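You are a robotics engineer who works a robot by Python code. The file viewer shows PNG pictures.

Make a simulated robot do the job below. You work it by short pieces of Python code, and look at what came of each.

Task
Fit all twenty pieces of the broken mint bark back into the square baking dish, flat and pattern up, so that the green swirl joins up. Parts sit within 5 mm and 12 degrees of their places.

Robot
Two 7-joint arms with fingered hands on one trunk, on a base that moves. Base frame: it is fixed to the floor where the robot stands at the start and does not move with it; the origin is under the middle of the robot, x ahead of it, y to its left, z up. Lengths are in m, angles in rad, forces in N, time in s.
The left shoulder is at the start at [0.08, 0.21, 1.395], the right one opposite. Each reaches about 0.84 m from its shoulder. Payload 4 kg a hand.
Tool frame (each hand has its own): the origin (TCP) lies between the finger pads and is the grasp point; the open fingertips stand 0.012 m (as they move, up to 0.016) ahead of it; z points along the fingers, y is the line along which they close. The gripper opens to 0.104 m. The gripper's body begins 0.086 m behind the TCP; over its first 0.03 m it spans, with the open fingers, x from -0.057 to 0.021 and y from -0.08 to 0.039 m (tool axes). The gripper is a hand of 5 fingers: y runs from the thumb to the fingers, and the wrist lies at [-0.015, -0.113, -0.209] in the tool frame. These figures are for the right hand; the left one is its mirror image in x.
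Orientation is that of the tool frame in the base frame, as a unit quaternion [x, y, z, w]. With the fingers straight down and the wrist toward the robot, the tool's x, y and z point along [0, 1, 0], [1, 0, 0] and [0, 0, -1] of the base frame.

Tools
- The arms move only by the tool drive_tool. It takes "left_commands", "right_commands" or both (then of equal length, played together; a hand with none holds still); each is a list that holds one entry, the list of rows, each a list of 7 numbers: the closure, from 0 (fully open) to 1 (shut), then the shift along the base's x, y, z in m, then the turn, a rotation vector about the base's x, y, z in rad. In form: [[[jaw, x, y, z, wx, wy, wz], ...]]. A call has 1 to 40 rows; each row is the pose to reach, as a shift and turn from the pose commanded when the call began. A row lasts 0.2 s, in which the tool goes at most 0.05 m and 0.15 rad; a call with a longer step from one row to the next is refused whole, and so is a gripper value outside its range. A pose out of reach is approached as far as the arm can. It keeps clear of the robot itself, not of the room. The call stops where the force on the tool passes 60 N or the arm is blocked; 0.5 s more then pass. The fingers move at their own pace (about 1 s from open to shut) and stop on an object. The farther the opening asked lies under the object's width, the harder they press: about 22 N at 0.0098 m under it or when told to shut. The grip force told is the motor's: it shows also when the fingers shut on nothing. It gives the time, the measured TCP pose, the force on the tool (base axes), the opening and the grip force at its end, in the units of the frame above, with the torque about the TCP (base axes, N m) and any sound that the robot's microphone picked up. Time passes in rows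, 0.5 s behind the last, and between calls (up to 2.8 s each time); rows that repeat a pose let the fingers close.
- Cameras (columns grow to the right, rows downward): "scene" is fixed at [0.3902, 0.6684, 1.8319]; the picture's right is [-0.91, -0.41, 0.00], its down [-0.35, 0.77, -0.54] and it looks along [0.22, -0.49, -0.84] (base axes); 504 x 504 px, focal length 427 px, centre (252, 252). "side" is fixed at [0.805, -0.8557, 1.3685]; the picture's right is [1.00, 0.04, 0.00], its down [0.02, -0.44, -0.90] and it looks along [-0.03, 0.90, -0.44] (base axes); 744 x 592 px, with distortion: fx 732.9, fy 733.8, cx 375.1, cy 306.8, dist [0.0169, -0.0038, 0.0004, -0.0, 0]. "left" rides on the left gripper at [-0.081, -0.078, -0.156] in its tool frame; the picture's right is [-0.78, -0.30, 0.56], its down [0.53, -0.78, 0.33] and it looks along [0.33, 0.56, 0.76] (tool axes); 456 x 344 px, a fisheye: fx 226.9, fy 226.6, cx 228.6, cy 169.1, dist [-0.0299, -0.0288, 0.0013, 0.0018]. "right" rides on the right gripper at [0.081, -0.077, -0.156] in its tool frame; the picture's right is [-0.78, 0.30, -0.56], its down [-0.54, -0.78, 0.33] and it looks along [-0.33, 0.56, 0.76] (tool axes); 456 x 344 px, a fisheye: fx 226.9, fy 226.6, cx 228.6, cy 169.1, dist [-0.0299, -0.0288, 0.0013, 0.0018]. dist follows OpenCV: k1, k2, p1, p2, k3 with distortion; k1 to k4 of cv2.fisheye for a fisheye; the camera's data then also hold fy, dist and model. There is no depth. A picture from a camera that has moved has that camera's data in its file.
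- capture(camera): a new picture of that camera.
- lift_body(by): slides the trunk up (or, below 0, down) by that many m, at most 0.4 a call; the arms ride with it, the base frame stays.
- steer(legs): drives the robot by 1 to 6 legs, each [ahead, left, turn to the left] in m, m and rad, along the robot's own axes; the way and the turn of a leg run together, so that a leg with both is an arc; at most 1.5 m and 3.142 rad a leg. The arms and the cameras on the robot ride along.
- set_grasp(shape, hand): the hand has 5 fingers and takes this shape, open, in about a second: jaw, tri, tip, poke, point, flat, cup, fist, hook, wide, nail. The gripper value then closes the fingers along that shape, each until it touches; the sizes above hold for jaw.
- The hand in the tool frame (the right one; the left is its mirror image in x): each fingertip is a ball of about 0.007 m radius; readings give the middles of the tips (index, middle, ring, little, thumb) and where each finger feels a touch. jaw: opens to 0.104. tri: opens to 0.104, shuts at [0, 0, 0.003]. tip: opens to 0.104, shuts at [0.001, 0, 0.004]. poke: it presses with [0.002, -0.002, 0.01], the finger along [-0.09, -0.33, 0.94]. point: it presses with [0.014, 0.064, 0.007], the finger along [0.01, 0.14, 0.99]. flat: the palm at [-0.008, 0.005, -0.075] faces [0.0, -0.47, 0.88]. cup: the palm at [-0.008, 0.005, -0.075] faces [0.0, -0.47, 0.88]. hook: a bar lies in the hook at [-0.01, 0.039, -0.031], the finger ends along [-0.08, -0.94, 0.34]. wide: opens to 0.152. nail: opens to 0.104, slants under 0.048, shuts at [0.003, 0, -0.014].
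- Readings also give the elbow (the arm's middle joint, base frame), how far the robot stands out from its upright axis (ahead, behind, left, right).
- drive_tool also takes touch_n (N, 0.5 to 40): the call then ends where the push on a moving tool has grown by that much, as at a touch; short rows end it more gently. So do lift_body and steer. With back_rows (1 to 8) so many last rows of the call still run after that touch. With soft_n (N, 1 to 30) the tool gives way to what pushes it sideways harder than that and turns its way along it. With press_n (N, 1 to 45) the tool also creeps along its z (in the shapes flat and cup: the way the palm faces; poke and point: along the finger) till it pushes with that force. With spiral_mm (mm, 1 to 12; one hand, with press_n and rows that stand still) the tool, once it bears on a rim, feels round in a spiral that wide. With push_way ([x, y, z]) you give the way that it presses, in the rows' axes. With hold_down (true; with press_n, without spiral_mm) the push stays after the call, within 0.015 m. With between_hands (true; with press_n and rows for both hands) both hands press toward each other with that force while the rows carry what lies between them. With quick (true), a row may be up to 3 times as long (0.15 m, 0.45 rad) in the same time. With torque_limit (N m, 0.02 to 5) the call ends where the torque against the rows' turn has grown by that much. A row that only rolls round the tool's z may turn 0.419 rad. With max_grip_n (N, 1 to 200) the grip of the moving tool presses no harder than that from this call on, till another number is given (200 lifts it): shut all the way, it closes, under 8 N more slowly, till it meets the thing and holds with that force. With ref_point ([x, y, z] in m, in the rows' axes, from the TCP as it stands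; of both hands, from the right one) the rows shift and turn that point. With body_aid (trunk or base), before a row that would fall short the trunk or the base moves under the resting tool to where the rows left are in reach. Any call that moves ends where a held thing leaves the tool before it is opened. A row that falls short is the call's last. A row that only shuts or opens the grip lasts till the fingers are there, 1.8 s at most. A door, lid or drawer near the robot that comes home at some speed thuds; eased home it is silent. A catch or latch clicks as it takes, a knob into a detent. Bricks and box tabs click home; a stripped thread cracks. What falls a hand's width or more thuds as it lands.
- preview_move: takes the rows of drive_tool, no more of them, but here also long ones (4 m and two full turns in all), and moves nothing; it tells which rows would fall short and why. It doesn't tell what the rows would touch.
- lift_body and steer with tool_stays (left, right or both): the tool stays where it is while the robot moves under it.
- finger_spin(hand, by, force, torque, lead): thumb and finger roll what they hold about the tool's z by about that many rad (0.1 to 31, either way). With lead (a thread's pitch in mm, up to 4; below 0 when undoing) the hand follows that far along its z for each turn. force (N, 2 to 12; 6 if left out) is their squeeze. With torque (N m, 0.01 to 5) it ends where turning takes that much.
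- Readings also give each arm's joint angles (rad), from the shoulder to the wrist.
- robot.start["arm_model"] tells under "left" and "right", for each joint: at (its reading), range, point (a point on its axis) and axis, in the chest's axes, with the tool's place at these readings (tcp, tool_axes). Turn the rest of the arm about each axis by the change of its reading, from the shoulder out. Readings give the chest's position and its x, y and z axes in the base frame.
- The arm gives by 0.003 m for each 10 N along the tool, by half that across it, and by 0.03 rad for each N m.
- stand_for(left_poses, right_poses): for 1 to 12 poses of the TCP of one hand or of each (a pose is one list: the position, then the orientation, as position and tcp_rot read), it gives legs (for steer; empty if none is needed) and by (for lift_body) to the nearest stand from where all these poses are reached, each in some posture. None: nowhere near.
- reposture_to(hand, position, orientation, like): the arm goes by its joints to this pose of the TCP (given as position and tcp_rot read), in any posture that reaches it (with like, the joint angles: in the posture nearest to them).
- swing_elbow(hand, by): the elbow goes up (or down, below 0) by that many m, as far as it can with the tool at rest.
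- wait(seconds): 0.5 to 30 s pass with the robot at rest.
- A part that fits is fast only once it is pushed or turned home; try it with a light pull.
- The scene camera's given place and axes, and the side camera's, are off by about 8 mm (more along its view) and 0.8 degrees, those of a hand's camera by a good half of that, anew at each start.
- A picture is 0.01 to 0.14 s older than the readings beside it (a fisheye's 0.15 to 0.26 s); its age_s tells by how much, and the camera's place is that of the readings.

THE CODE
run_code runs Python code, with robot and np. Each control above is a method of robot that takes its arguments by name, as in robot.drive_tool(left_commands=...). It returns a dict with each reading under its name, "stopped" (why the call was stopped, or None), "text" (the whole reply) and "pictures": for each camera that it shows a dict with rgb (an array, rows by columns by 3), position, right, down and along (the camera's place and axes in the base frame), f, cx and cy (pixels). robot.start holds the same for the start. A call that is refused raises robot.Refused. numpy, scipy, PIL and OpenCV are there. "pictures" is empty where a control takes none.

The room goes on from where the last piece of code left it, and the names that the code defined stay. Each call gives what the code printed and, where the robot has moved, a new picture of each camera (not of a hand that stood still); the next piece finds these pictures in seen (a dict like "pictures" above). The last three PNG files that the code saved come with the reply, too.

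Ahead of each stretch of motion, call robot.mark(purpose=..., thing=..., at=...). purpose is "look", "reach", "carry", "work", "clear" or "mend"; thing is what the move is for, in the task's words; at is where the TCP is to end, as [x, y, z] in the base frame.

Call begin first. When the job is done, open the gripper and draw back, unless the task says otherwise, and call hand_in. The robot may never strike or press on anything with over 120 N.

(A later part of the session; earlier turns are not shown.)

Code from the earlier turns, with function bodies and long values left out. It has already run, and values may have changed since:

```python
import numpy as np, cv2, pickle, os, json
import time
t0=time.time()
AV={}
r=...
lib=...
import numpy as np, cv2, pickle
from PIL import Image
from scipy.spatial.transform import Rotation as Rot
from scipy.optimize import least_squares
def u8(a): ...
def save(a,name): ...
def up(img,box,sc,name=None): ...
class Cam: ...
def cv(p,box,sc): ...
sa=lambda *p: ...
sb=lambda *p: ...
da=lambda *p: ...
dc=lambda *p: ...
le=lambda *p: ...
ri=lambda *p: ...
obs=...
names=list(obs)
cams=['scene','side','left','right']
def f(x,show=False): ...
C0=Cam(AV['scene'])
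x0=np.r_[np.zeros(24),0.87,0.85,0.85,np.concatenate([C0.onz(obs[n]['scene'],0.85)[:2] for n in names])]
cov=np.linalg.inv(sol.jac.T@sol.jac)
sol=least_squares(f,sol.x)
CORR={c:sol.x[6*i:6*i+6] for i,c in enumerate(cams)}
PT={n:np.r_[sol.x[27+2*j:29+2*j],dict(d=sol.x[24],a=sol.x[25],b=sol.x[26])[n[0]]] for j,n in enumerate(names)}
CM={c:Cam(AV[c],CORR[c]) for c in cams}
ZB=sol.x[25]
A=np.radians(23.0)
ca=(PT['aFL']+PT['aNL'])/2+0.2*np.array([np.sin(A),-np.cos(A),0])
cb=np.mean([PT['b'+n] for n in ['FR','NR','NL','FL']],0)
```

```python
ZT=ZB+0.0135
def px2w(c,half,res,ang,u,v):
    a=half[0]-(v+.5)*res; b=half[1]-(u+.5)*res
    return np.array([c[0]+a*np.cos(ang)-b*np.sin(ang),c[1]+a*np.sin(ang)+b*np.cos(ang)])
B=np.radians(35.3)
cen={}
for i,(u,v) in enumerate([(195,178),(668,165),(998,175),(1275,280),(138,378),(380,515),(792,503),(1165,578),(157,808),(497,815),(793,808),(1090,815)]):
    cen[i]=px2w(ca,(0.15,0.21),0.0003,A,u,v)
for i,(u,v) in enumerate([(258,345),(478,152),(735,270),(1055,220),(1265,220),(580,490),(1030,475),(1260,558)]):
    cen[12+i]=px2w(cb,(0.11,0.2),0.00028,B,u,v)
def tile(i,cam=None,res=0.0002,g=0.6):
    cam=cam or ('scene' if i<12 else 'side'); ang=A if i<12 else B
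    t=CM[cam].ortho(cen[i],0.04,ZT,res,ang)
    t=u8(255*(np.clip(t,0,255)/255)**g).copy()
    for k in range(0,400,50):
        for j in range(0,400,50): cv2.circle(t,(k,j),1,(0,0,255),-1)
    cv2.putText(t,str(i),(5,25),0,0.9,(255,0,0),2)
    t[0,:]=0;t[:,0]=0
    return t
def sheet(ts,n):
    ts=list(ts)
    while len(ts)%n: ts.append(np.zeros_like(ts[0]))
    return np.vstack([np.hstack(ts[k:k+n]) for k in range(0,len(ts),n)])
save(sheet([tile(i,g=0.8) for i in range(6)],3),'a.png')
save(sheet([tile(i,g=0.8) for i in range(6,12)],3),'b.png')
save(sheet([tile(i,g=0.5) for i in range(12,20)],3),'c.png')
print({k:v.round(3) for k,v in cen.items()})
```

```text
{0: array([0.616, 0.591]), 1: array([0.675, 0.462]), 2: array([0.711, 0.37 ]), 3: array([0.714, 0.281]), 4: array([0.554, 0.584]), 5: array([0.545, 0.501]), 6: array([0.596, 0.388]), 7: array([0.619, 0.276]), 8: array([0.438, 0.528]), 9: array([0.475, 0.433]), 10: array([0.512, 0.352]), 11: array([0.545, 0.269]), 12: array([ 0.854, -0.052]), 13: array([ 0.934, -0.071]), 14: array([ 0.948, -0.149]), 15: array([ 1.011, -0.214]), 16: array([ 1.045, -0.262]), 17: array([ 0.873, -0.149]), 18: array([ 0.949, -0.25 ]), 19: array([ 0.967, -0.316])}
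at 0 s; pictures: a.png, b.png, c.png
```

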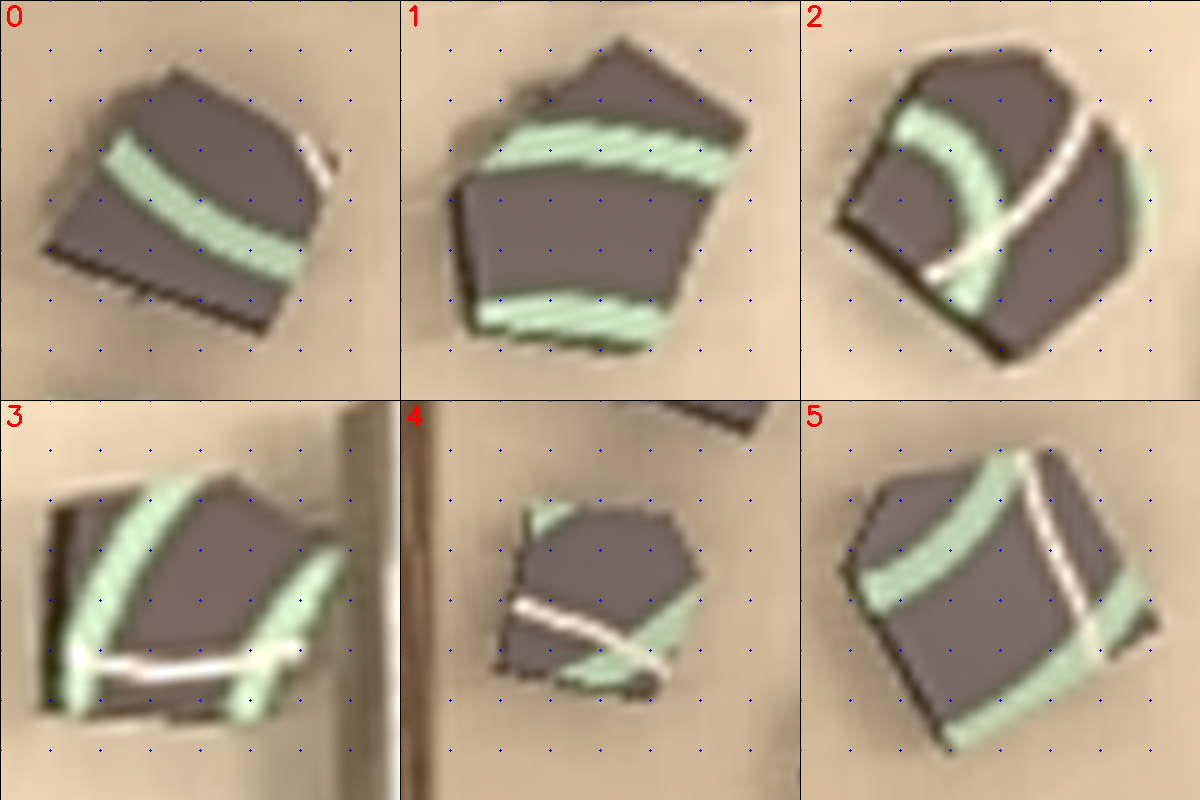

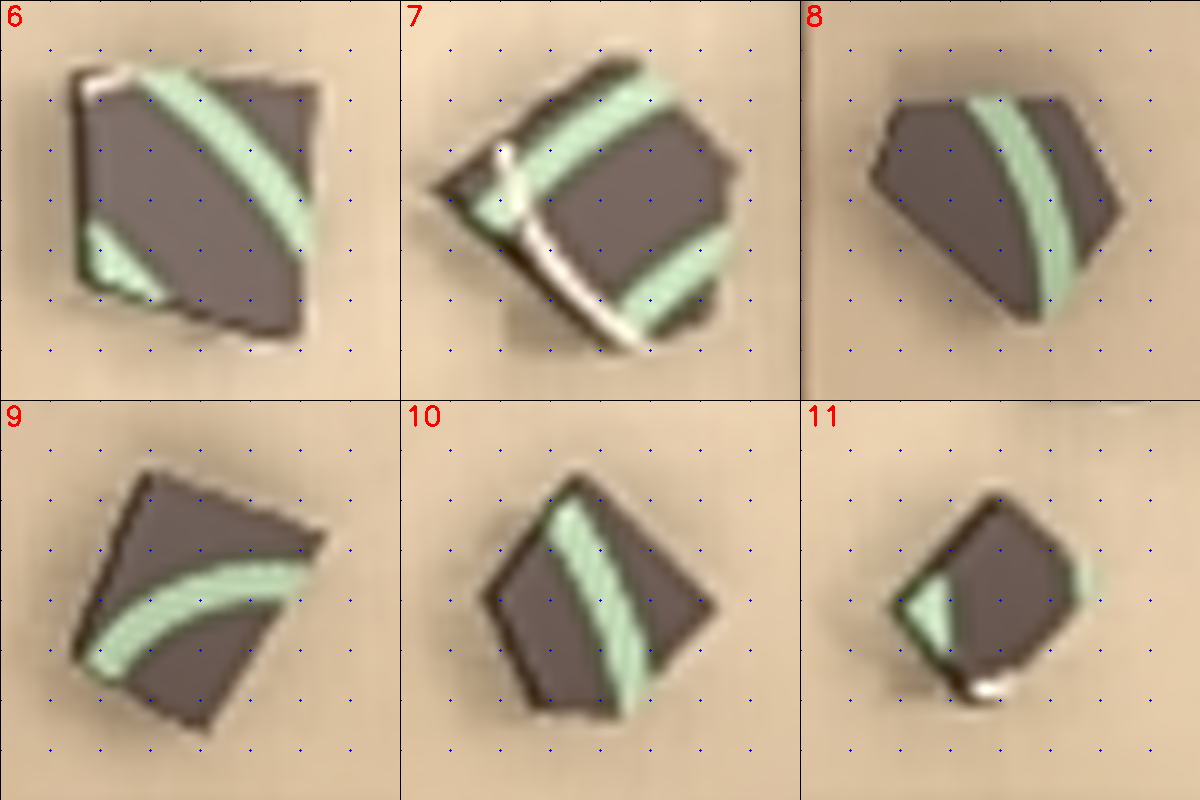

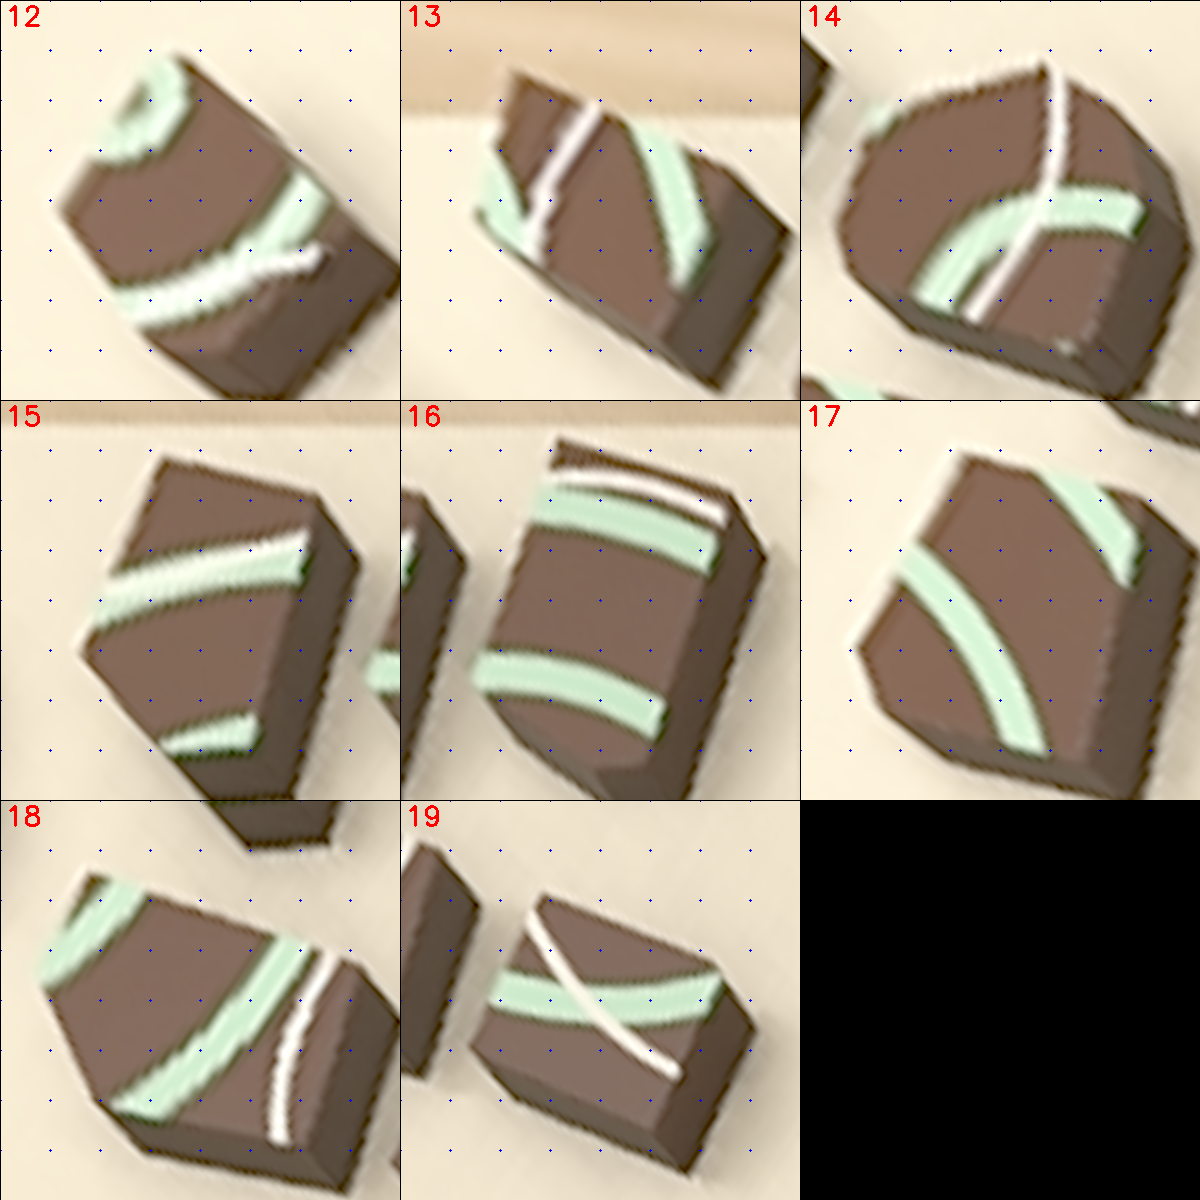

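```python
V={0:[(175,68),(340,153),(270,322),(53,237)],
1:[(622,37),(750,125),(655,342),(482,322),(463,180)],
2:[(935,58),(1030,45),(1155,160),(1148,252),(1020,350),(848,208)],
3:[(78,505),(230,472),(345,545),(258,722),(65,705)],
4:[(533,500),(668,510),(703,575),(660,692),(500,665)],
5:[(890,488),(1055,447),(1162,625),(955,750),(850,570)],
6:[(85,68),(318,85),(303,335),(88,277)],
7:[(618,50),(742,160),(715,312),(640,348),(448,182)],
8:[(897,100),(1062,97),(1125,210),(1040,325),(873,175)],
9:[(153,470),(330,537),(210,735),(82,655)],
10:[(578,472),(718,607),(625,712),(540,707),(492,595)],
11:[(1000,490),(1105,580),(990,703),(903,603)],
12:[(180,53),(345,215),(215,355),(160,345),(60,207)],
13:[(515,68),(730,168),(660,335),(478,222)],
14:[(872,112),(1045,62),(1120,125),(1143,200),(1085,352),(850,270),(838,220)],
15:[(163,456),(318,495),(255,748),(170,752),(80,652)],
16:[(557,438),(733,492),(645,765),(595,768),(472,685)],
17:[(965,453),(1143,495),(1080,763),(885,712),(858,650)],
18:[(92,872),(358,965),(300,1148),(100,1103),(42,982)],
19:[(543,893),(723,967),(650,1122),(470,1043)]}
POLY={}
def area(p): return 0.5*np.sum(p[:,0]*np.roll(p[:,1],-1)-p[:,1]*np.roll(p[:,0],-1))
def centroid(p):
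    q=np.roll(p,-1,0); c=p[:,0]*q[:,1]-q[:,0]*p[:,1]
    return ((p+q)*c[:,None]).sum(0)/(3*c.sum())
for i,v in V.items():
    p=np.array([px2w(cen[i],(0.04,0.04),0.0002,A if i<12 else B,u%400,w%400) for u,w in v])
    if area(p)<0: p=p[::-1]
    POLY[i]=p
def angs(p):
    a=np.roll(p,1,0)-p; b=np.roll(p,-1,0)-p
    return np.degrees(np.arccos((a*b).sum(1)/np.linalg.norm(a,axis=1)/np.linalg.norm(b,axis=1)))
def sample(cam,xy,z):
    uv=cam.proj(np.c_[xy,np.full(len(xy),z)]).astype(np.float32)
    return cv2.remap(np.asarray(cam.img,np.float32),uv[None,:,0],uv[None,:,1],cv2.INTER_LINEAR)[0]
EP={}
for i,p in POLY.items():
    L=np.linalg.norm(np.roll(p,-1,0)-p,axis=1)
    print(i,round(area(p)*1e6),(L*1e3).round(1),angs(p).round(0))
print(np.sqrt(sum(area(p) for p in POLY.values())))
def feat(i,xy):
    c=sample(CM['scene' if i<12 else 'side'],xy,ZT)
    g=np.clip((c[:,1]-c[:,0]+12)/50,0,1); w=np.clip((np.minimum(c[:,0],c[:,2]*1.15)-150)/70,0,1)
    return g,w
from scipy.ndimage import gaussian_filter1d as gf
for i,p in POLY.items():
    for k in range(len(p)):
        a,b=p[k],p[(k+1)%len(p)]; L=np.linalg.norm(b-a); t=(b-a)/L; n=np.array([-t[1],t[0]])
        s=np.linspace(0.04,0.96,40)
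        g,w=feat(i,a+np.outer(s*L,t)+n*0.0015)
        EP[i,k]=(L,gf(g,0.002/L*40),gf(w,0.002/L*40))
M=[]
for e,(L,g,w) in EP.items():
    r=[]
    for e2,(L2,g2,w2) in EP.items():
        if e2[0]==e[0]: continue
        c=((L-L2)/0.002)**2+((g-g2[::-1])**2).mean()*L/0.001+2*((w-w2[::-1])**2).mean()*L/0.001
        r.append((c,e2))
    r.sort()
    print(e,round(L*1e3),'g%.1f w%.1f'%(g.mean()*L*1e3,w.mean()*L*1e3),[(b,round(float(a),1)) for a,b in r[:4]])
```

```text
4.7)]
(0, 2) 37 g0.0 w1.7 [((16, 3), 0.7), ((9, 2), 0.8), ((18, 2), 1.1), ((10, 3), 1.5)]
(0, 3) 42 g5.5 w1.3 [((7, 4), 3.9), ((19, 0), 4.0), ((9, 3), 4.4), ((10, 3), 4.6)]
(1, 0) 29 g2.4 w1.5 [((11, 2), 0.7), ((16, 0), 0.7), ((10, 2), 1.3), ((9, 0), 1.7)]
(1, 1) 35 g24.9 w17.2 [((3, 1), 11.7), ((12, 4), 20.3), ((19, 1), 20.5), ((13, 1), 21.5)]
(1, 2) 47 g7.0 w5.5 [((12, 3), 5.2), ((0, 0), 6.9), ((8, 0), 8.1), ((9, 1), 8.4)]
(1, 3) 31 g0.0 w0.0 [((15, 3), 0.2), ((2, 1), 0.4), ((10, 4), 2.2), ((16, 0), 2.5)]
(1, 4) 43 g9.4 w3.9 [((5, 2), 3.0), ((5, 0), 6.3), ((6, 0), 6.5), ((18, 1), 6.7)]
(2, 0) 45 g6.2 w7.9 [((13, 2), 6.7), ((14, 1), 8.3), ((0, 3), 10.7), ((8, 0), 10.8)]
(2, 1) 32 g0.0 w0.2 [((15, 3), 0.0), ((1, 3), 0.4), ((4, 4), 2.2), ((8, 3), 2.5)]
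(2, 2) 18 g3.8 w8.8 [((15, 1), 9.1), ((14, 4), 9.3), ((7, 1), 9.5), ((5, 4), 10.3)]
(2, 3) 34 g0.1 w6.4 [((14, 5), 4.3), ((15, 3), 6.3), ((4, 4), 6.3), ((14, 2), 6.4)]
(2, 4) 19 g0.0 w0.0 [((5, 4), 0.2), ((10, 1), 1.2), ((14, 4), 1.5), ((7, 1), 1.8)]
(2, 5) 35 g6.0 w3.5 [((4, 0), 1.9), ((19, 3), 3.6), ((7, 3), 3.8), ((13, 1), 4.1)]
(3, 0) 39 g5.9 w4.3 [((5, 0), 4.6), ((14, 5), 5.0), ((9, 3), 5.0), ((19, 2), 5.4)]
(3, 1) 39 g20.5 w19.7 [((12, 4), 11.4), ((1, 1), 12.6), ((17, 3), 17.6), ((13, 1), 21.5)]
(3, 2) 27 g0.6 w0.0 [((15, 0), 0.1), ((18, 0), 0.2), ((8, 2), 0.5), ((4, 3), 1.0)]
(3, 3) 31 g7.6 w6.7 [((4, 0), 2.7), ((7, 3), 6.6), ((19, 3), 7.6), ((7, 2), 7.8)]
(3, 4) 40 g14.6 w14.1 [((13, 0), 10.4), ((6, 0), 16.6), ((12, 4), 16.8), ((18, 1), 17.1)]
(4, 0) 32 g7.9 w3.8 [((8, 3), 1.4), ((7, 2), 1.5), ((2, 5), 1.8), ((3, 3), 2.8)]
(4, 1) 25 g5.8 w3.6 [((10, 0), 3.6), ((8, 2), 3.7), ((18, 0), 4.4), ((15, 0), 4.6)]
(4, 2) 15 g0.0 w0.0 [((8, 4), 0.2), ((14, 3), 0.3), ((17, 0), 0.4), ((7, 1), 1.0)]
(4, 3) 27 g2.4 w1.5 [((11, 2), 0.5), ((10, 2), 0.9), ((3, 2), 0.9), ((18, 0), 1.0)]
(4, 4) 34 g2.4 w2.9 [((2, 1), 2.3), ((15, 3), 2.6), ((14, 5), 2.7), ((1, 3), 3.6)]
(5, 0) 42 g7.2 w2.9 [((6, 3), 1.6), ((9, 3), 3.5), ((3, 0), 4.8), ((7, 4), 5.4)]
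(5, 1) 48 g19.0 w16.4 [((6, 2), 11.3), ((6, 1), 15.8), ((2, 0), 16.6), ((14, 1), 16.8)]
(5, 2) 42 g4.1 w2.5 [((7, 4), 2.8), ((1, 4), 3.0), ((9, 3), 3.0), ((6, 3), 3.3)]
(5, 3) 34 g4.8 w4.9 [((7, 3), 1.3), ((12, 0), 2.1), ((4, 0), 3.5), ((19, 3), 4.9)]
(5, 4) 18 g0.3 w0.0 [((2, 4), 0.2), ((10, 1), 0.5), ((7, 1), 0.8), ((8, 4), 1.6)]
(6, 0) 45 g8.6 w6.3 [((1, 4), 6.7), ((9, 1), 7.3), ((1, 2), 9.4), ((15, 4), 9.6)]
(6, 1) 50 g6.6 w5.7 [((17, 4), 8.2), ((0, 0), 11.3), ((14, 1), 11.8), ((2, 0), 12.1)]
(6, 2) 47 g7.4 w10.1 [((13, 2), 5.5), ((14, 1), 7.7), ((5, 1), 10.9), ((12, 3), 12.1)]
(6, 3) 42 g5.7 w2.5 [((5, 0), 1.6), ((5, 2), 3.3), ((7, 4), 5.7), ((19, 2), 5.7)]
(7, 0) 51 g7.1 w26.8 [((5, 1), 21.3), ((6, 1), 29.9), ((1, 2), 30.8), ((14, 1), 34.0)]
(7, 1) 17 g0.9 w0.4 [((10, 1), 0.2), ((8, 4), 0.4), ((14, 3), 0.5), ((5, 4), 0.8)]
(7, 2) 31 g4.4 w4.4 [((4, 0), 1.5), ((1, 3), 4.8), ((15, 3), 5.0), ((2, 1), 5.2)]
(7, 3) 33 g5.1 w4.5 [((5, 3), 1.3), ((2, 5), 3.7), ((8, 3), 4.1), ((0, 1), 5.9)]
(7, 4) 43 g0.5 w2.1 [((8, 0), 2.0), ((5, 2), 2.9), ((0, 3), 4.0), ((0, 0), 4.4)]
(8, 0) 45 g0.2 w0.0 [((0, 0), 0.7), ((7, 4), 2.1), ((9, 1), 2.1), ((0, 3), 5.4)]
(8, 1) 29 g6.3 w0.3 [((11, 3), 1.9), ((4, 3), 2.6), ((15, 0), 3.1), ((3, 2), 3.1)]
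(8, 2) 26 g0.0 w0.0 [((18, 0), 0.3), ((15, 0), 0.5), ((3, 2), 0.5), ((10, 0), 0.6)]
(8, 3) 33 g5.3 w1.2 [((4, 0), 1.4), ((2, 1), 2.5), ((15, 3), 2.6), ((1, 3), 3.3)]
(8, 4) 16 g0.0 w0.0 [((14, 3), 0.1), ((4, 2), 0.2), ((7, 1), 0.4), ((10, 1), 0.5)]
(9, 0) 30 g5.0 w1.5 [((11, 3), 0.7), ((1, 0), 1.8), ((14, 2), 2.5), ((4, 3), 2.9)]
(9, 1) 46 g3.6 w1.7 [((0, 0), 1.7), ((8, 0), 2.2), ((12, 3), 4.2), ((7, 4), 5.5)]
(9, 2) 38 g0.0 w0.0 [((18, 2), 0.1), ((16, 3), 0.3), ((10, 3), 0.3), ((19, 2), 0.3)]
(9, 3) 40 g2.7 w0.0 [((19, 2), 0.6), ((19, 0), 0.7), ((10, 3), 0.9), ((18, 2), 1.1)]
(10, 0) 24 g0.0 w0.0 [((8, 2), 0.6), ((18, 0), 1.6), ((14, 6), 1.7), ((15, 0), 1.8)]
(10, 1) 17 g0.5 w0.0 [((7, 1), 0.2), ((5, 4), 0.4), ((14, 3), 0.5), ((8, 4), 0.5)]
(10, 2) 28 g4.5 w2.5 [((4, 3), 0.9), ((1, 0), 1.3), ((11, 3), 2.6), ((15, 0), 2.9)]
(10, 3) 39 g0.0 w0.0 [((19, 0), 0.0), ((19, 2), 0.1), ((18, 2), 0.1), ((9, 2), 0.3)]
(10, 4) 30 g5.0 w0.3 [((11, 3), 1.6), ((1, 3), 2.1), ((15, 3), 2.8), ((2, 1), 3.1)]
(11, 0) 27 g8.4 w7.0 [((4, 3), 7.2), ((4, 1), 7.3), ((1, 0), 9.6), ((15, 0), 10.0)]
(11, 1) 34 g1.6 w4.9 [((14, 5), 4.1), ((2, 1), 5.1), ((4, 4), 5.1), ((15, 3), 5.9)]
(11, 2) 28 g1.5 w2.1 [((4, 3), 0.5), ((1, 0), 0.7), ((15, 0), 1.3), ((3, 2), 1.7)]
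(11, 3) 30 g4.5 w0.0 [((16, 0), 0.5), ((9, 0), 0.7), ((10, 4), 1.6), ((8, 1), 2.0)]
(12, 0) 34 g5.0 w6.4 [((5, 3), 2.1), ((2, 3), 9.1), ((0, 1), 9.2), ((0, 2), 9.6)]
(12, 1) 11 g0.0 w0.0 [((14, 0), 0.2), ((16, 1), 0.3), ((17, 0), 1.4), ((4, 2), 3.2)]
(12, 2) 38 g2.2 w4.4 [((0, 1), 4.4), ((18, 2), 4.8), ((9, 2), 4.8), ((10, 3), 4.9)]
(12, 3) 46 g6.2 w4.6 [((9, 1), 4.2), ((1, 2), 5.1), ((0, 0), 7.6), ((8, 0), 8.0)]
(12, 4) 39 g19.4 w13.1 [((3, 1), 11.3), ((13, 1), 14.4), ((3, 4), 16.3), ((19, 1), 20.2)]
(13, 0) 43 g9.3 w9.7 [((3, 4), 11.0), ((15, 4), 13.9), ((1, 4), 14.0), ((6, 3), 14.9)]
(13, 1) 36 g11.7 w5.8 [((2, 5), 4.3), ((17, 3), 5.7), ((8, 3), 7.6), ((0, 1), 8.6)]
(13, 2) 47 g10.1 w8.1 [((6, 2), 5.6), ((2, 0), 7.0), ((1, 4), 8.9), ((9, 1), 8.9)]
(13, 3) 32 g10.1 w7.5 [((9, 0), 7.9), ((5, 3), 9.0), ((10, 2), 9.5), ((7, 2), 12.3)]
(14, 0) 10 g0.0 w0.0 [((16, 1), 0.0), ((12, 1), 0.2), ((17, 0), 2.6), ((4, 2), 5.0)]
(14, 1) 50 g8.2 w5.7 [((6, 2), 8.1), ((2, 0), 8.5), ((9, 1), 10.6), ((6, 1), 11.8)]
(14, 2) 33 g6.3 w3.0 [((9, 0), 2.6), ((4, 4), 3.7), ((16, 0), 4.2), ((2, 3), 6.1)]
(14, 3) 16 g0.5 w0.0 [((8, 4), 0.1), ((4, 2), 0.3), ((10, 1), 0.5), ((7, 1), 0.5)]
(14, 4) 20 g0.0 w2.3 [((2, 4), 1.5), ((5, 4), 1.9), ((10, 1), 3.2), ((7, 1), 3.3)]
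(14, 5) 36 g1.5 w1.5 [((16, 3), 1.7), ((0, 2), 2.0), ((9, 2), 2.3), ((4, 4), 2.8)]
(14, 6) 23 g1.3 w1.0 [((10, 0), 1.6), ((8, 2), 3.5), ((2, 4), 3.9), ((4, 1), 4.9)]
(15, 0) 27 g0.9 w0.2 [((18, 0), 0.1), ((3, 2), 0.1), ((8, 2), 0.5), ((11, 2), 1.3)]
(15, 1) 17 g13.5 w4.4 [((2, 2), 8.4), ((7, 1), 12.3), ((10, 1), 13.1), ((14, 3), 13.4)]
(15, 2) 52 g9.2 w5.9 [((16, 4), 4.1), ((18, 3), 12.6), ((12, 3), 13.8), ((14, 1), 14.8)]
(15, 3) 32 g0.0 w0.0 [((2, 1), 0.0), ((1, 3), 0.2), ((8, 3), 2.5), ((4, 4), 2.5)]
(15, 4) 43 g6.3 w7.6 [((5, 2), 6.1), ((6, 0), 9.2), ((18, 1), 9.6), ((13, 2), 9.6)]
(16, 0) 30 g3.3 w0.6 [((11, 3), 0.5), ((1, 0), 0.8), ((1, 3), 2.4), ((4, 3), 2.5)]
(16, 1) 10 g0.0 w0.0 [((14, 0), 0.0), ((12, 1), 0.3), ((17, 0), 3.1), ((4, 2), 5.6)]
(16, 2) 57 g13.9 w5.7 [((18, 3), 3.7), ((17, 2), 11.8), ((15, 2), 23.4), ((6, 1), 33.4)]
(16, 3) 37 g0.0 w0.0 [((9, 2), 0.3), ((18, 2), 0.6), ((0, 2), 0.7), ((10, 3), 1.1)]
(16, 4) 52 g12.9 w7.1 [((15, 2), 4.1), ((1, 2), 8.8), ((17, 2), 9.8), ((9, 1), 17.8)]
(17, 0) 14 g0.0 w0.0 [((4, 2), 0.4), ((14, 3), 1.2), ((8, 4), 1.2), ((12, 1), 1.4)]
(17, 1) 40 g8.4 w5.0 [((5, 2), 6.1), ((0, 1), 7.7), ((18, 1), 8.7), ((19, 0), 10.6)]
(17, 2) 55 g10.3 w5.9 [((16, 4), 10.3), ((16, 2), 11.4), ((18, 3), 11.4), ((12, 3), 20.8)]
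(17, 3) 37 g12.2 w7.4 [((13, 1), 5.8), ((4, 0), 7.3), ((7, 3), 8.2), ((19, 3), 8.4)]
(17, 4) 45 g6.8 w4.4 [((0, 3), 5.3), ((6, 1), 8.1), ((8, 0), 8.3), ((0, 0), 9.1)]
(18, 0) 27 g0.5 w0.0 [((15, 0), 0.1), ((3, 2), 0.2), ((8, 2), 0.3), ((4, 3), 1.0)]
(18, 1) 41 g10.6 w7.3 [((1, 4), 6.4), ((6, 3), 6.5), ((17, 1), 8.9), ((15, 4), 9.3)]
(18, 2) 38 g0.0 w0.0 [((10, 3), 0.1), ((9, 2), 0.1), ((19, 2), 0.1), ((19, 0), 0.2)]
(18, 3) 56 g15.3 w8.8 [((16, 2), 3.6), ((17, 2), 11.7), ((15, 2), 13.3), ((16, 4), 25.1)]
(18, 4) 24 g16.8 w6.1 [((4, 1), 10.2), ((11, 0), 10.2), ((10, 2), 15.0), ((8, 1), 15.5)]
(19, 0) 39 g0.0 w0.0 [((10, 3), 0.0), ((18, 2), 0.2), ((9, 2), 0.5), ((9, 3), 0.7)]
(19, 1) 34 g9.6 w5.2 [((4, 4), 5.5), ((9, 0), 7.1), ((5, 3), 7.9), ((8, 3), 9.4)]
(19, 2) 39 g0.5 w0.0 [((10, 3), 0.1), ((18, 2), 0.1), ((9, 2), 0.3), ((9, 3), 0.6)]
(19, 3) 33 g7.5 w5.4 [((2, 5), 3.5), ((8, 3), 3.6), ((0, 1), 4.7), ((5, 3), 4.8)]
at 0 s; pictures: none, as the robot has not moved
```

```python
for i,p in POLY.items():
    L=np.linalg.norm(np.roll(p,-1,0)-p,axis=1)
    print(i,round(area(p)*1e6),(L*1e3).round(0),angs(p).round(0))
print(np.sqrt(sum(area(p) for p in POLY.values())))
LN={0:[('G',(113,145),(200,218),(295,263)),('W',(298,133),(315,160),(330,190))],
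1:[('G',(500,150),(600,143),(730,168)),('G',(485,315),(570,310),(660,327))],
2:[('G',(905,118),(982,190),(965,305)),('G',(1138,150),(1150,200),(1152,245)),('W',(930,278),(1025,212),(1088,110))],
3:[('G',(175,480),(110,575),(78,705)),('G',(333,555),(278,630),(245,715)),('W',(70,655),(180,672),(305,650))],
4:[('G',(530,528),(545,513),(562,498)),('G',(575,688),(645,655),(697,605)),('W',(515,603),(600,630),(668,672))],
5:[('G',(865,597),(950,545),(1005,457)),('G',(955,738),(1060,668),(1138,585)),('W',(1020,455),(1058,555),(1100,660))],
6:[('G',(150,72),(235,135),(312,235)),('G',(90,245),(115,272),(150,302)),('W',(85,93),(110,82),(135,72))],
7:[('G',(485,215),(565,140),(665,80)),('G',(630,322),(675,280),(728,243)),('W',(503,145),(540,245),(640,345))],
8:[('G',(990,100),(1042,190),(1058,300))],
9:[('G',(100,668),(185,600),(300,578))],
10:[('G',(562,510),(612,605),(635,695))],
11:[('G',(928,580),(930,615),(935,650)),('G',(1092,565),(1094,585),(1095,605)),('W',(970,690),(990,688),(1010,685))],
12:[('G',(100,142),(155,135),(168,65)),('G',(125,310),(230,272),(312,187)),('W',(125,305),(230,275),(322,255))],
13:[('G',(480,175),(500,215),(520,250)),('G',(645,128),(685,205),(692,280)),('W',(595,103),(548,180),(530,255))],
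14:[('G',(930,300),(1010,220),(1135,213)),('G',(855,125),(870,110),(890,97)),('G',(1055,365),(1075,358),(1095,358)),('W',(1055,68),(1045,205),(970,318))],
15:[('G',(100,603),(200,572),(302,560)),('G',(165,757),(210,742),(255,733)),('W',(108,585),(200,555),(308,535))],
16:[('G',(537,503),(625,520),(712,555)),('G',(478,672),(570,680),(660,720)),('W',(548,477),(635,487),(725,517))],
17:[('G',(905,560),(980,645),(1025,750)),('G',(1065,475),(1105,520),(1135,565))],
18:[('G',(50,970),(85,925),(130,885)),('G',(135,1115),(225,1035),(295,942)),('W',(328,955),(287,1050),(280,1143))],
19:[('G',(498,987),(610,1005),(718,987)),('W',(532,913),(600,1010),(680,1075))]}
CUR={}
for i,ls in LN.items():
    CUR[i]=[]
    for l in ls:
        q=np.array([px2w(cen[i],(0.04,0.04),0.0002,A if i<12 else B,u%400,w%400) for u,w in l[1:]])
        t=np.r_[0,np.cumsum(np.linalg.norm(np.diff(q,axis=0),axis=1))]
        co=np.polyfit(t,q,2); tt=np.linspace(-0.008,t[-1]+0.008,80)
        CUR[i].append((l[0],np.c_[np.polyval(co[:,0],tt),np.polyval(co[:,1],tt)]))
def offs(p,d):
    t=np.roll(p,-1,0)-p; t/=np.linalg.norm(t,axis=1,keepdims=True); n=np.c_[t[:,1],-t[:,0]]
    c=(n*p).sum(1)+d
    return np.array([np.linalg.solve(np.array([n[k-1],n[k]]),[c[k-1],c[k]]) for k in range(len(p))])
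OP={i:offs(p,0.001) for i,p in POLY.items()}
CR={}
for i,p in OP.items():
    for k in range(len(p)):
        a,b=p[k],p[(k+1)%len(p)]; L=np.linalg.norm(b-a); t=(b-a)/L; n=np.array([-t[1],t[0]]); cr=[]
        for ty,c in CUR[i]:
            s=(c-a)@t; d=(c-a)@n
            for j in np.where(d[:-1]*d[1:]<0)[0]:
                if -0.003<s[j]<L+0.003:
                    cr.append((ty,(s[j]-L/2)*1e3,np.degrees(np.arctan2(d[j+1]-d[j],s[j+1]-s[j]))%180))
        CR[i,k]=(L*1e3,cr)
def mc(e,e2):
    L,c=CR[e]; L2,c2=CR[e2]; cost=min(((L-L2)/2.0)**2,30); n=0
    c2=[(t,-s,a) for t,s,a in c2]
    for X,Y,LL in ((c,c2,L),(c2,c,L2)):
        for t,s,a in X:
            best=2 if abs(s)>LL/2-3 or min(a,180-a)<20 else 9
            for t2,s2,a2 in Y:
                if t2==t:
                    da=abs((a-a2+90)%180-90); v=0.5*(((s-s2)*np.sin(np.radians(a))/1.5)**2+(da/10)**2)-1.5
                    best=min(best,v)
            cost+=best
    return cost
MC={(e,e2):mc(e,e2) for e in CR for e2 in CR if e[0]!=e2[0]}
for e in CR:
    if not CR[e][1]: continue
    r=sorted((MC[e,e2],e2) for e2 in CR if e2[0]!=e[0])
    print(e,round(CR[e][0]),''.join(c[0] for c in CR[e][1]),' '.join('%d.%d:%.1f'%(*b,a) for a,b in r[:3] if a<4))
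```

```text
0 1618 [47. 37. 37. 42.] [76. 91. 95. 99.]
1 2271 [29. 35. 47. 31. 43.] [124. 104. 107. 101. 104.]
2 2347 [45. 32. 18. 34. 19. 35.] [ 99. 103. 132. 128. 130. 128.]
3 2089 [39. 39. 27. 31. 40.] [ 91. 111.  96. 135. 106.]
4 1177 [32. 25. 15. 27. 34.] [ 88. 101. 132. 123.  97.]
5 2239 [42. 48. 42. 34. 18.] [124.  89.  90. 107. 130.]
6 2065 [45. 50. 47. 42.] [106.  78.  91.  85.]
7 1970 [51. 17. 31. 33. 43.] [ 79. 114. 126. 122. 101.]
8 1411 [45. 29. 26. 33. 16.] [114.  85. 114. 118. 109.]
9 1449 [30. 46. 38. 40.] [101.  89.  80.  90.]
10 1259 [24. 17. 28. 39. 30.] [122. 117. 128.  92.  81.]
11 856 [27. 34. 28. 30.] [98. 84. 88. 90.]
12 1848 [34. 11. 38. 46. 39.] [106. 136. 123.  92.  83.]
13 1502 [43. 36. 47. 32.] [108.  81.  92.  79.]
14 2424 [10. 50. 33. 16. 20. 36. 23.] [149. 123.  92. 142. 147. 124. 124.]
15 1856 [27. 17. 52. 32. 43.] [115. 129. 107.  90.  99.]
16 2137 [30. 10. 57. 37. 52.] [105. 143. 111.  89.  92.]
17 2338 [14. 40. 55. 37. 45.] [128. 128.  89.  90. 105.]
18 2247 [27. 41. 38. 56. 24.] [130. 128.  95.  92.  95.]
19 1321 [39. 34. 39. 33.] [88. 92. 87. 94.]
0.19084664000186083
(0, 1) 38 GW 19.3:-1.5
(0, 2) 39 W 12.2:-1.2
(0, 3) 44 G 17.4:-1.5
(1, 0) 30 G 3.2:0.7 9.0:1.1 16.0:2.2
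(1, 2) 49 GG 7.0:-1.8
(1, 4) 44 G 6.0:0.3
(2, 0) 46 GW 
(2, 1) 33 G 15.3:2.0 1.3:2.2 16.0:3.8
(2, 3) 35 GW 
(2, 5) 36 G 
(3, 0) 40 GG 5.0:-1.2
(3, 1) 41 GW 12.2:3.7
(3, 2) 29 G 15.0:-2.5 1.0:0.7 8.2:2.5
(3, 3) 32 G 11.3:-2.5 13.3:-1.2 4.0:0.3
(3, 4) 42 W 
(4, 0) 34 G 3.3:0.3 13.1:1.8
(4, 1) 26 GW 11.0:1.5
(4, 2) 16 G 14.3:2.1 17.0:2.4 8.4:2.5
(4, 3) 29 G 8.1:-0.6 10.2:1.1 3.3:2.4
(4, 4) 36 GW 19.1:2.3
(5, 0) 43 GG 3.0:-1.2
(5, 1) 50 W 
(5, 2) 43 G 17.1:-0.1
(5, 3) 35 GW 
(6, 0) 47 G 1.4:0.3
(6, 1) 52 G 
(6, 2) 49 GW 
(6, 3) 44 GW 18.1:-3.0
(7, 0) 53 GG 1.2:-1.8
(7, 1) 18 W 14.4:2.1 8.4:2.1 5.4:2.5
(7, 2) 32 G 8.3:-0.8
(7, 3) 35 G 10.4:0.3
(7, 4) 45 W 
(8, 1) 30 G 4.3:-0.6 11.3:-0.6 13.3:0.3
(8, 3) 34 G 7.2:-0.8
(9, 0) 32 G 1.0:1.1
(9, 1) 49 G 12.3:-1.2
(10, 1) 18 G 8.4:2.3 5.4:2.3 2.2:2.4
(10, 2) 29 G 4.3:1.1 15.0:3.6
(10, 4) 32 G 7.3:0.3
(11, 0) 28 GW 4.1:1.5
(11, 1) 36 GW 
(11, 2) 30 G 
(11, 3) 32 G 3.3:-2.5 8.1:-0.6
(12, 0) 35 GW 
(12, 2) 40 W 0.2:-1.2 3.1:3.7
(12, 3) 48 G 9.1:-1.2
(12, 4) 41 GG 
(13, 0) 45 GW 15.4:1.2
(13, 1) 38 G 4.0:1.8
(13, 2) 50 GW 
(13, 3) 34 G 3.3:-1.2 8.1:0.3
(14, 1) 51 GGW 
(14, 2) 34 GG 
(14, 4) 20 W 2.4:2.0 7.1:2.1 2.2:2.3
(14, 5) 37 GW 
(14, 6) 23 G 10.0:3.1 18.4:3.1
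(15, 0) 28 G 3.2:-2.5 8.2:2.2 18.4:3.5
(15, 1) 18 G 5.4:2.3 8.4:2.3 2.2:2.3
(15, 2) 54 GGW 16.4:-7.8
(15, 4) 44 GW 13.0:1.2
(16, 2) 59 GGW 18.3:-4.1
(16, 4) 54 GGW 15.2:-7.8
(17, 1) 42 G 5.2:-0.1
(17, 2) 57 G 
(17, 3) 38 G 
(17, 4) 46 G 0.3:-1.5
(18, 0) 28 G 8.2:2.1 10.0:3.3
(18, 1) 42 GW 6.3:-3.0
(18, 3) 58 GGW 16.2:-4.1
(19, 1) 36 GW 4.4:2.3
(19, 3) 35 GW 0.1:-1.5
at 0 s; pictures: none, as the robot has not moved
```

```python
def R2(a): return np.array([[np.cos(a),-np.sin(a)],[np.sin(a),np.cos(a)]])
CEN={i:centroid(p) for i,p in POLY.items()}
def tf(i,pose,p): return (p-CEN[i])@R2(pose[2]).T+pose[:2]
def attach(pose,e,e2,al=0):
    i,k=e; j,m=e2
    p=tf(i,pose,OP[i]); a,b=p[k],p[(k+1)%len(p)]
    q=OP[j]-CEN[j]; c,d=q[(m+1)%len(q)],q[m]
    th=np.arctan2(*(b-a)[::-1])-np.arctan2(*(d-c)[::-1]); w=0.5+al/2
    t=(a*(1-w)+b*w)-R2(th)@(c*(1-w)+d*w)
    return np.r_[t,th]
def render(poses,half=0.13,res=0.00025,c=(0,0),lab=True):
    n=int(2*half/res); out=np.full((n,n,3),200,np.uint8)
    a=half-(np.arange(n)+.5)*res; X,Y=np.meshgrid(a+c[0],a+c[1],indexing='ij')
    topx=lambda p:np.stack([(half+c[1]-p[...,1])/res,(half+c[0]-p[...,0])/res],-1)
    for i,po in poses.items():
        m=np.zeros((n,n),np.uint8); cv2.fillPoly(m,[topx(tf(i,po,POLY[i])).round().astype(np.int32)],1); m=m>0
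        xy=(np.c_[X[m],Y[m]]-po[:2])@R2(po[2])+CEN[i]
        col=np.vstack([sample(CM['scene' if i<12 else 'side'],xy[k:k+30000],ZT) for k in range(0,len(xy),30000)]) if len(xy) else np.zeros((0,3))
        out[m]=u8(col)
    if lab:
      for i,po in poses.items():
        cv2.putText(out,str(i),tuple(int(v) for v in topx(po[:2])),0,0.9,(255,60,60),2)
        p=tf(i,po,POLY[i])
        for k in range(len(p)):
            m=(p[k]+p[(k+1)%len(p)])/2; m=m+(po[:2]-m)*0.18
            cv2.putText(out,str(k),tuple(int(v) for v in topx(m)+[-5,5]),0,0.5,(80,160,255),2)
    return out
def build(root,pairs):
    po={root:np.zeros(3)}
    for pr in pairs:
        e,e2=pr[:2]
        po[e2[0]]=attach(po[e[0]],e,e2,*pr[2:])
    return po
po1=build(16,[((16,4),(15,2)),((16,2),(18,3)),((18,1),(6,3)),((15,0),(3,2)),((3,0),(5,0)),((5,2),(17,1)),((17,4),(0,3)),((0,1),(19,3)),((6,0),(1,4)),((1,2),(7,0)),((7,2),(8,3)),((15,4),(13,0))])
c=np.mean([p[:2] for p in po1.values()],0)
save(render(po1,0.16,0.0003,c),'a.png')
po2=build(2,[((2,0),(14,1),1),((2,5),(12,4),-1),((12,3),(9,1))])
save(render(po2,0.1,0.0003),'b.png')
```

```text
at 0 s; pictures: a.png, b.png
```

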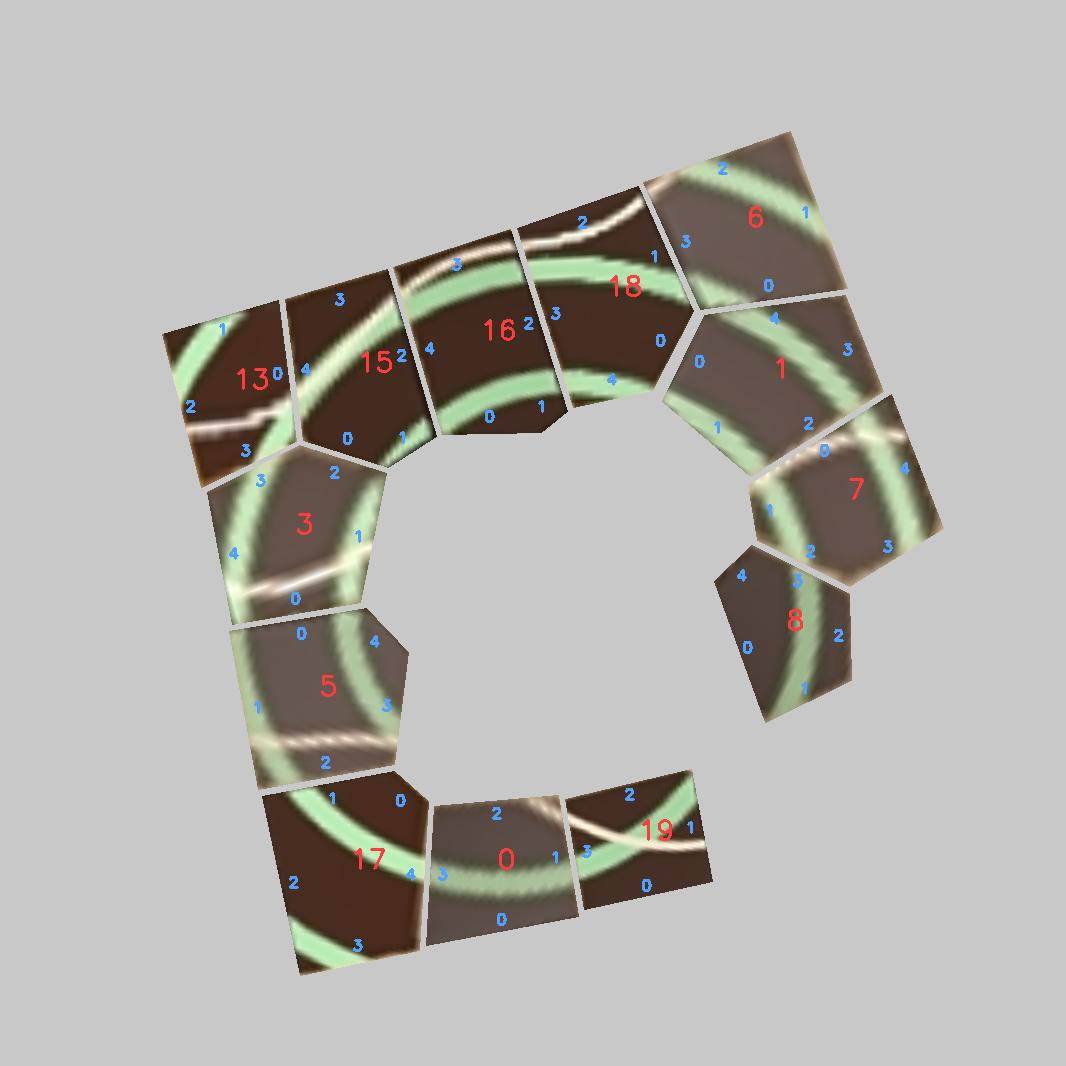

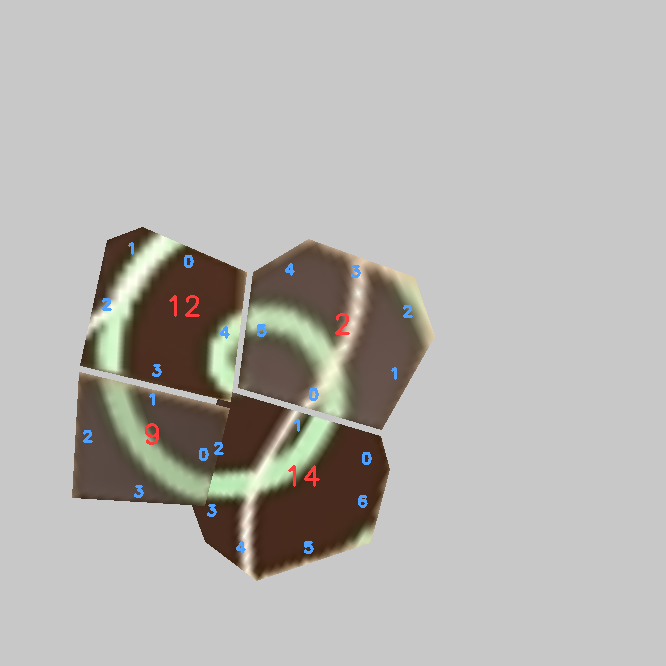

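```python
print(os.cpu_count())
PAIRS=[((16,4),(15,2)),((16,2),(18,3)),((18,1),(6,3)),((15,0),(3,2)),((3,0),(5,0)),((5,2),(17,1)),((17,4),(0,3)),((0,1),(19,3)),((6,0),(1,4)),((1,2),(7,0)),((7,2),(8,3)),((15,4),(13,0)),
((5,3),(12,0)),((0,2),(12,2)),((19,2),(9,2)),((3,1),(2,3)),((1,1),(14,5)),((7,3),(10,4)),((8,1),(4,3)),((4,1),(11,0)),
((13,3),(3,3)),((18,0),(1,0)),((17,0),(12,1)),((9,3),(8,0)),((14,3),(8,4)),((14,4),(7,1)),((14,6),(18,4)),((14,0),(16,1)),((2,1),(16,0)),((2,2),(15,1)),((2,4),(5,4)),((2,0),(14,1)),((2,5),(12,4)),((12,3),(9,1)),((9,0),(14,2)),((10,0),(8,2)),((4,4),(19,1)),((4,2),(10,1)),((11,3),(10,2))]
po=build(16,PAIRS[:20])
po[12]=attach(po[0],(0,2),(12,2))
c=np.mean([p[:2] for p in po.values()],0)
save(render(po,0.14,0.00027,c),'a.png')
```

```text
2
at 0 s; pictures: a.png
```

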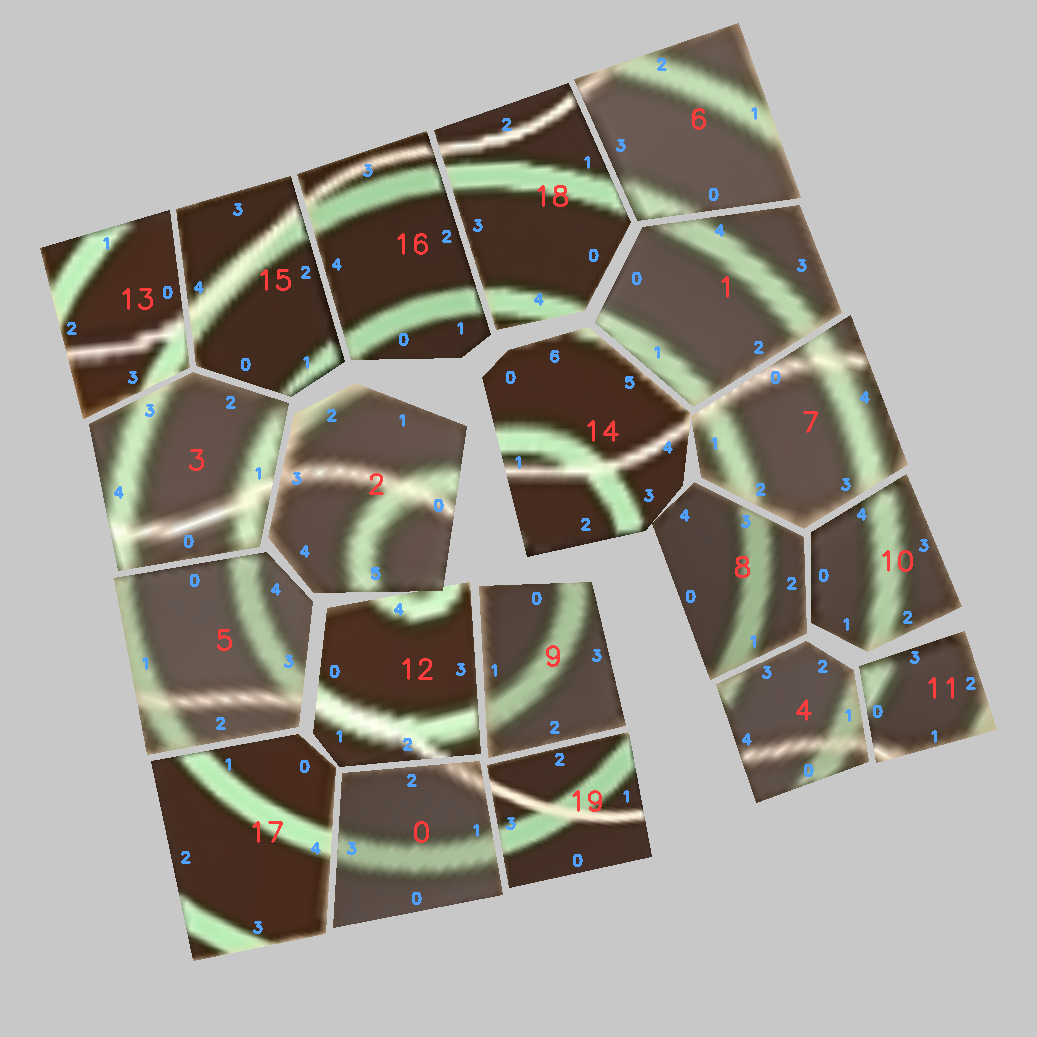

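```python
used={e for pr in PAIRS for e in pr}
BND={'top':[(13,1),(15,3),(16,3),(18,2),(6,2)],'right':[(6,1),(1,3),(7,4),(10,3),(11,2)],'bot':[(11,1),(4,0),(19,0),(0,0),(17,3)],'left':[(17,2),(5,1),(3,4),(13,2)]}
NB={'top':np.array([1.,0]),'right':np.array([0,-1.]),'bot':np.array([-1.,0]),'left':np.array([0,1.])}
print([e for e in CR if e not in used and not any(e in v for v in BND.values())])
a0=np.radians(-16)
x0=np.concatenate([np.r_[R2(a0)@(po[i][:2]-c),po[i][2]+a0] for i in range(20)]+[[0.002,0.097]])
def f(x):
    g,h=x[60:62]; r=[]
    Pp={i:tf(i,x[3*i:3*i+3],POLY[i]) for i in range(20)}
    def ed(e): p=Pp[e[0]]; return p[e[1]],p[(e[1]+1)%len(p)]
    for e,e2 in PAIRS:
        a,b=ed(e); c_,d=ed(e2); t=(b-a)+(c_-d); L=np.linalg.norm(t)/2; t/=2*L; n=np.array([t[1],-t[0]]); w=min(1,L/0.03)
        r+=[w*((d-a)@n-g),w*((c_-b)@n-g),0.3*(d-a)@t,0.3*(c_-b)@t]
    for k,es in BND.items():
        for e in es:
            for p in ed(e): r.append(p@NB[k]-h)
    return np.array(r)*1e3
sol=least_squares(f,x0,loss='soft_l1',f_scale=0.7); print(sol.x[60:],np.sqrt((sol.fun**2).mean()))
LAY={i:sol.x[3*i:3*i+3] for i in range(20)}
save(render(LAY,0.105,0.0002),'a.png')
Pp={i:tf(i,LAY[i],POLY[i]) for i in range(20)}
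def fv(x):
    S=x[:40].reshape(20,2); g=x[40]; r=[]
    for e,e2 in PAIRS:
        for (i,k),j in ((e,e2[0]),(e2,e[0])):
            n=S[j]-S[i]; n/=np.linalg.norm(n); m=(S[i]+S[j])/2
            p=Pp[i]
            r+=[(p[k]-m)@n+g/2,(p[(k+1)%len(p)]-m)@n+g/2]
    return np.array(r)*1e3
sv=least_squares(fv,np.r_[np.concatenate([LAY[i][:2] for i in range(20)]),0.002])
print(np.sqrt((sv.fun**2).mean()),np.abs(sv.fun).max(),sv.x[40]); print((sv.x[:40].reshape(20,2)*1e3).round(1))
```

```text
[]
[0.00122073 0.09746045] 0.658747947321063
0.6946961660543316 2.8294771833801065 0.0012453354366295788
[[-78.7  32.9]
 [ 31.2 -65.7]
 [ 14.   26.8]
 [ 31.   72.3]
 [-81.6 -47.6]
 [-20.2  73.1]
 [ 73.6 -75.5]
 [-12.9 -73.1]
 [-42.  -42.7]
 [-43.2 -11. ]
 [-54.2 -80.6]
 [-87.1 -82.2]
 [-37.3  27.8]
 [ 74.8  81.8]
 [  7.1 -19.7]
 [ 70.   46.8]
 [ 69.1   8.3]
 [-67.3  73.9]
 [ 68.9 -29.7]
 [-80.8 -11.1]]
at 0 s; pictures: a.png
```

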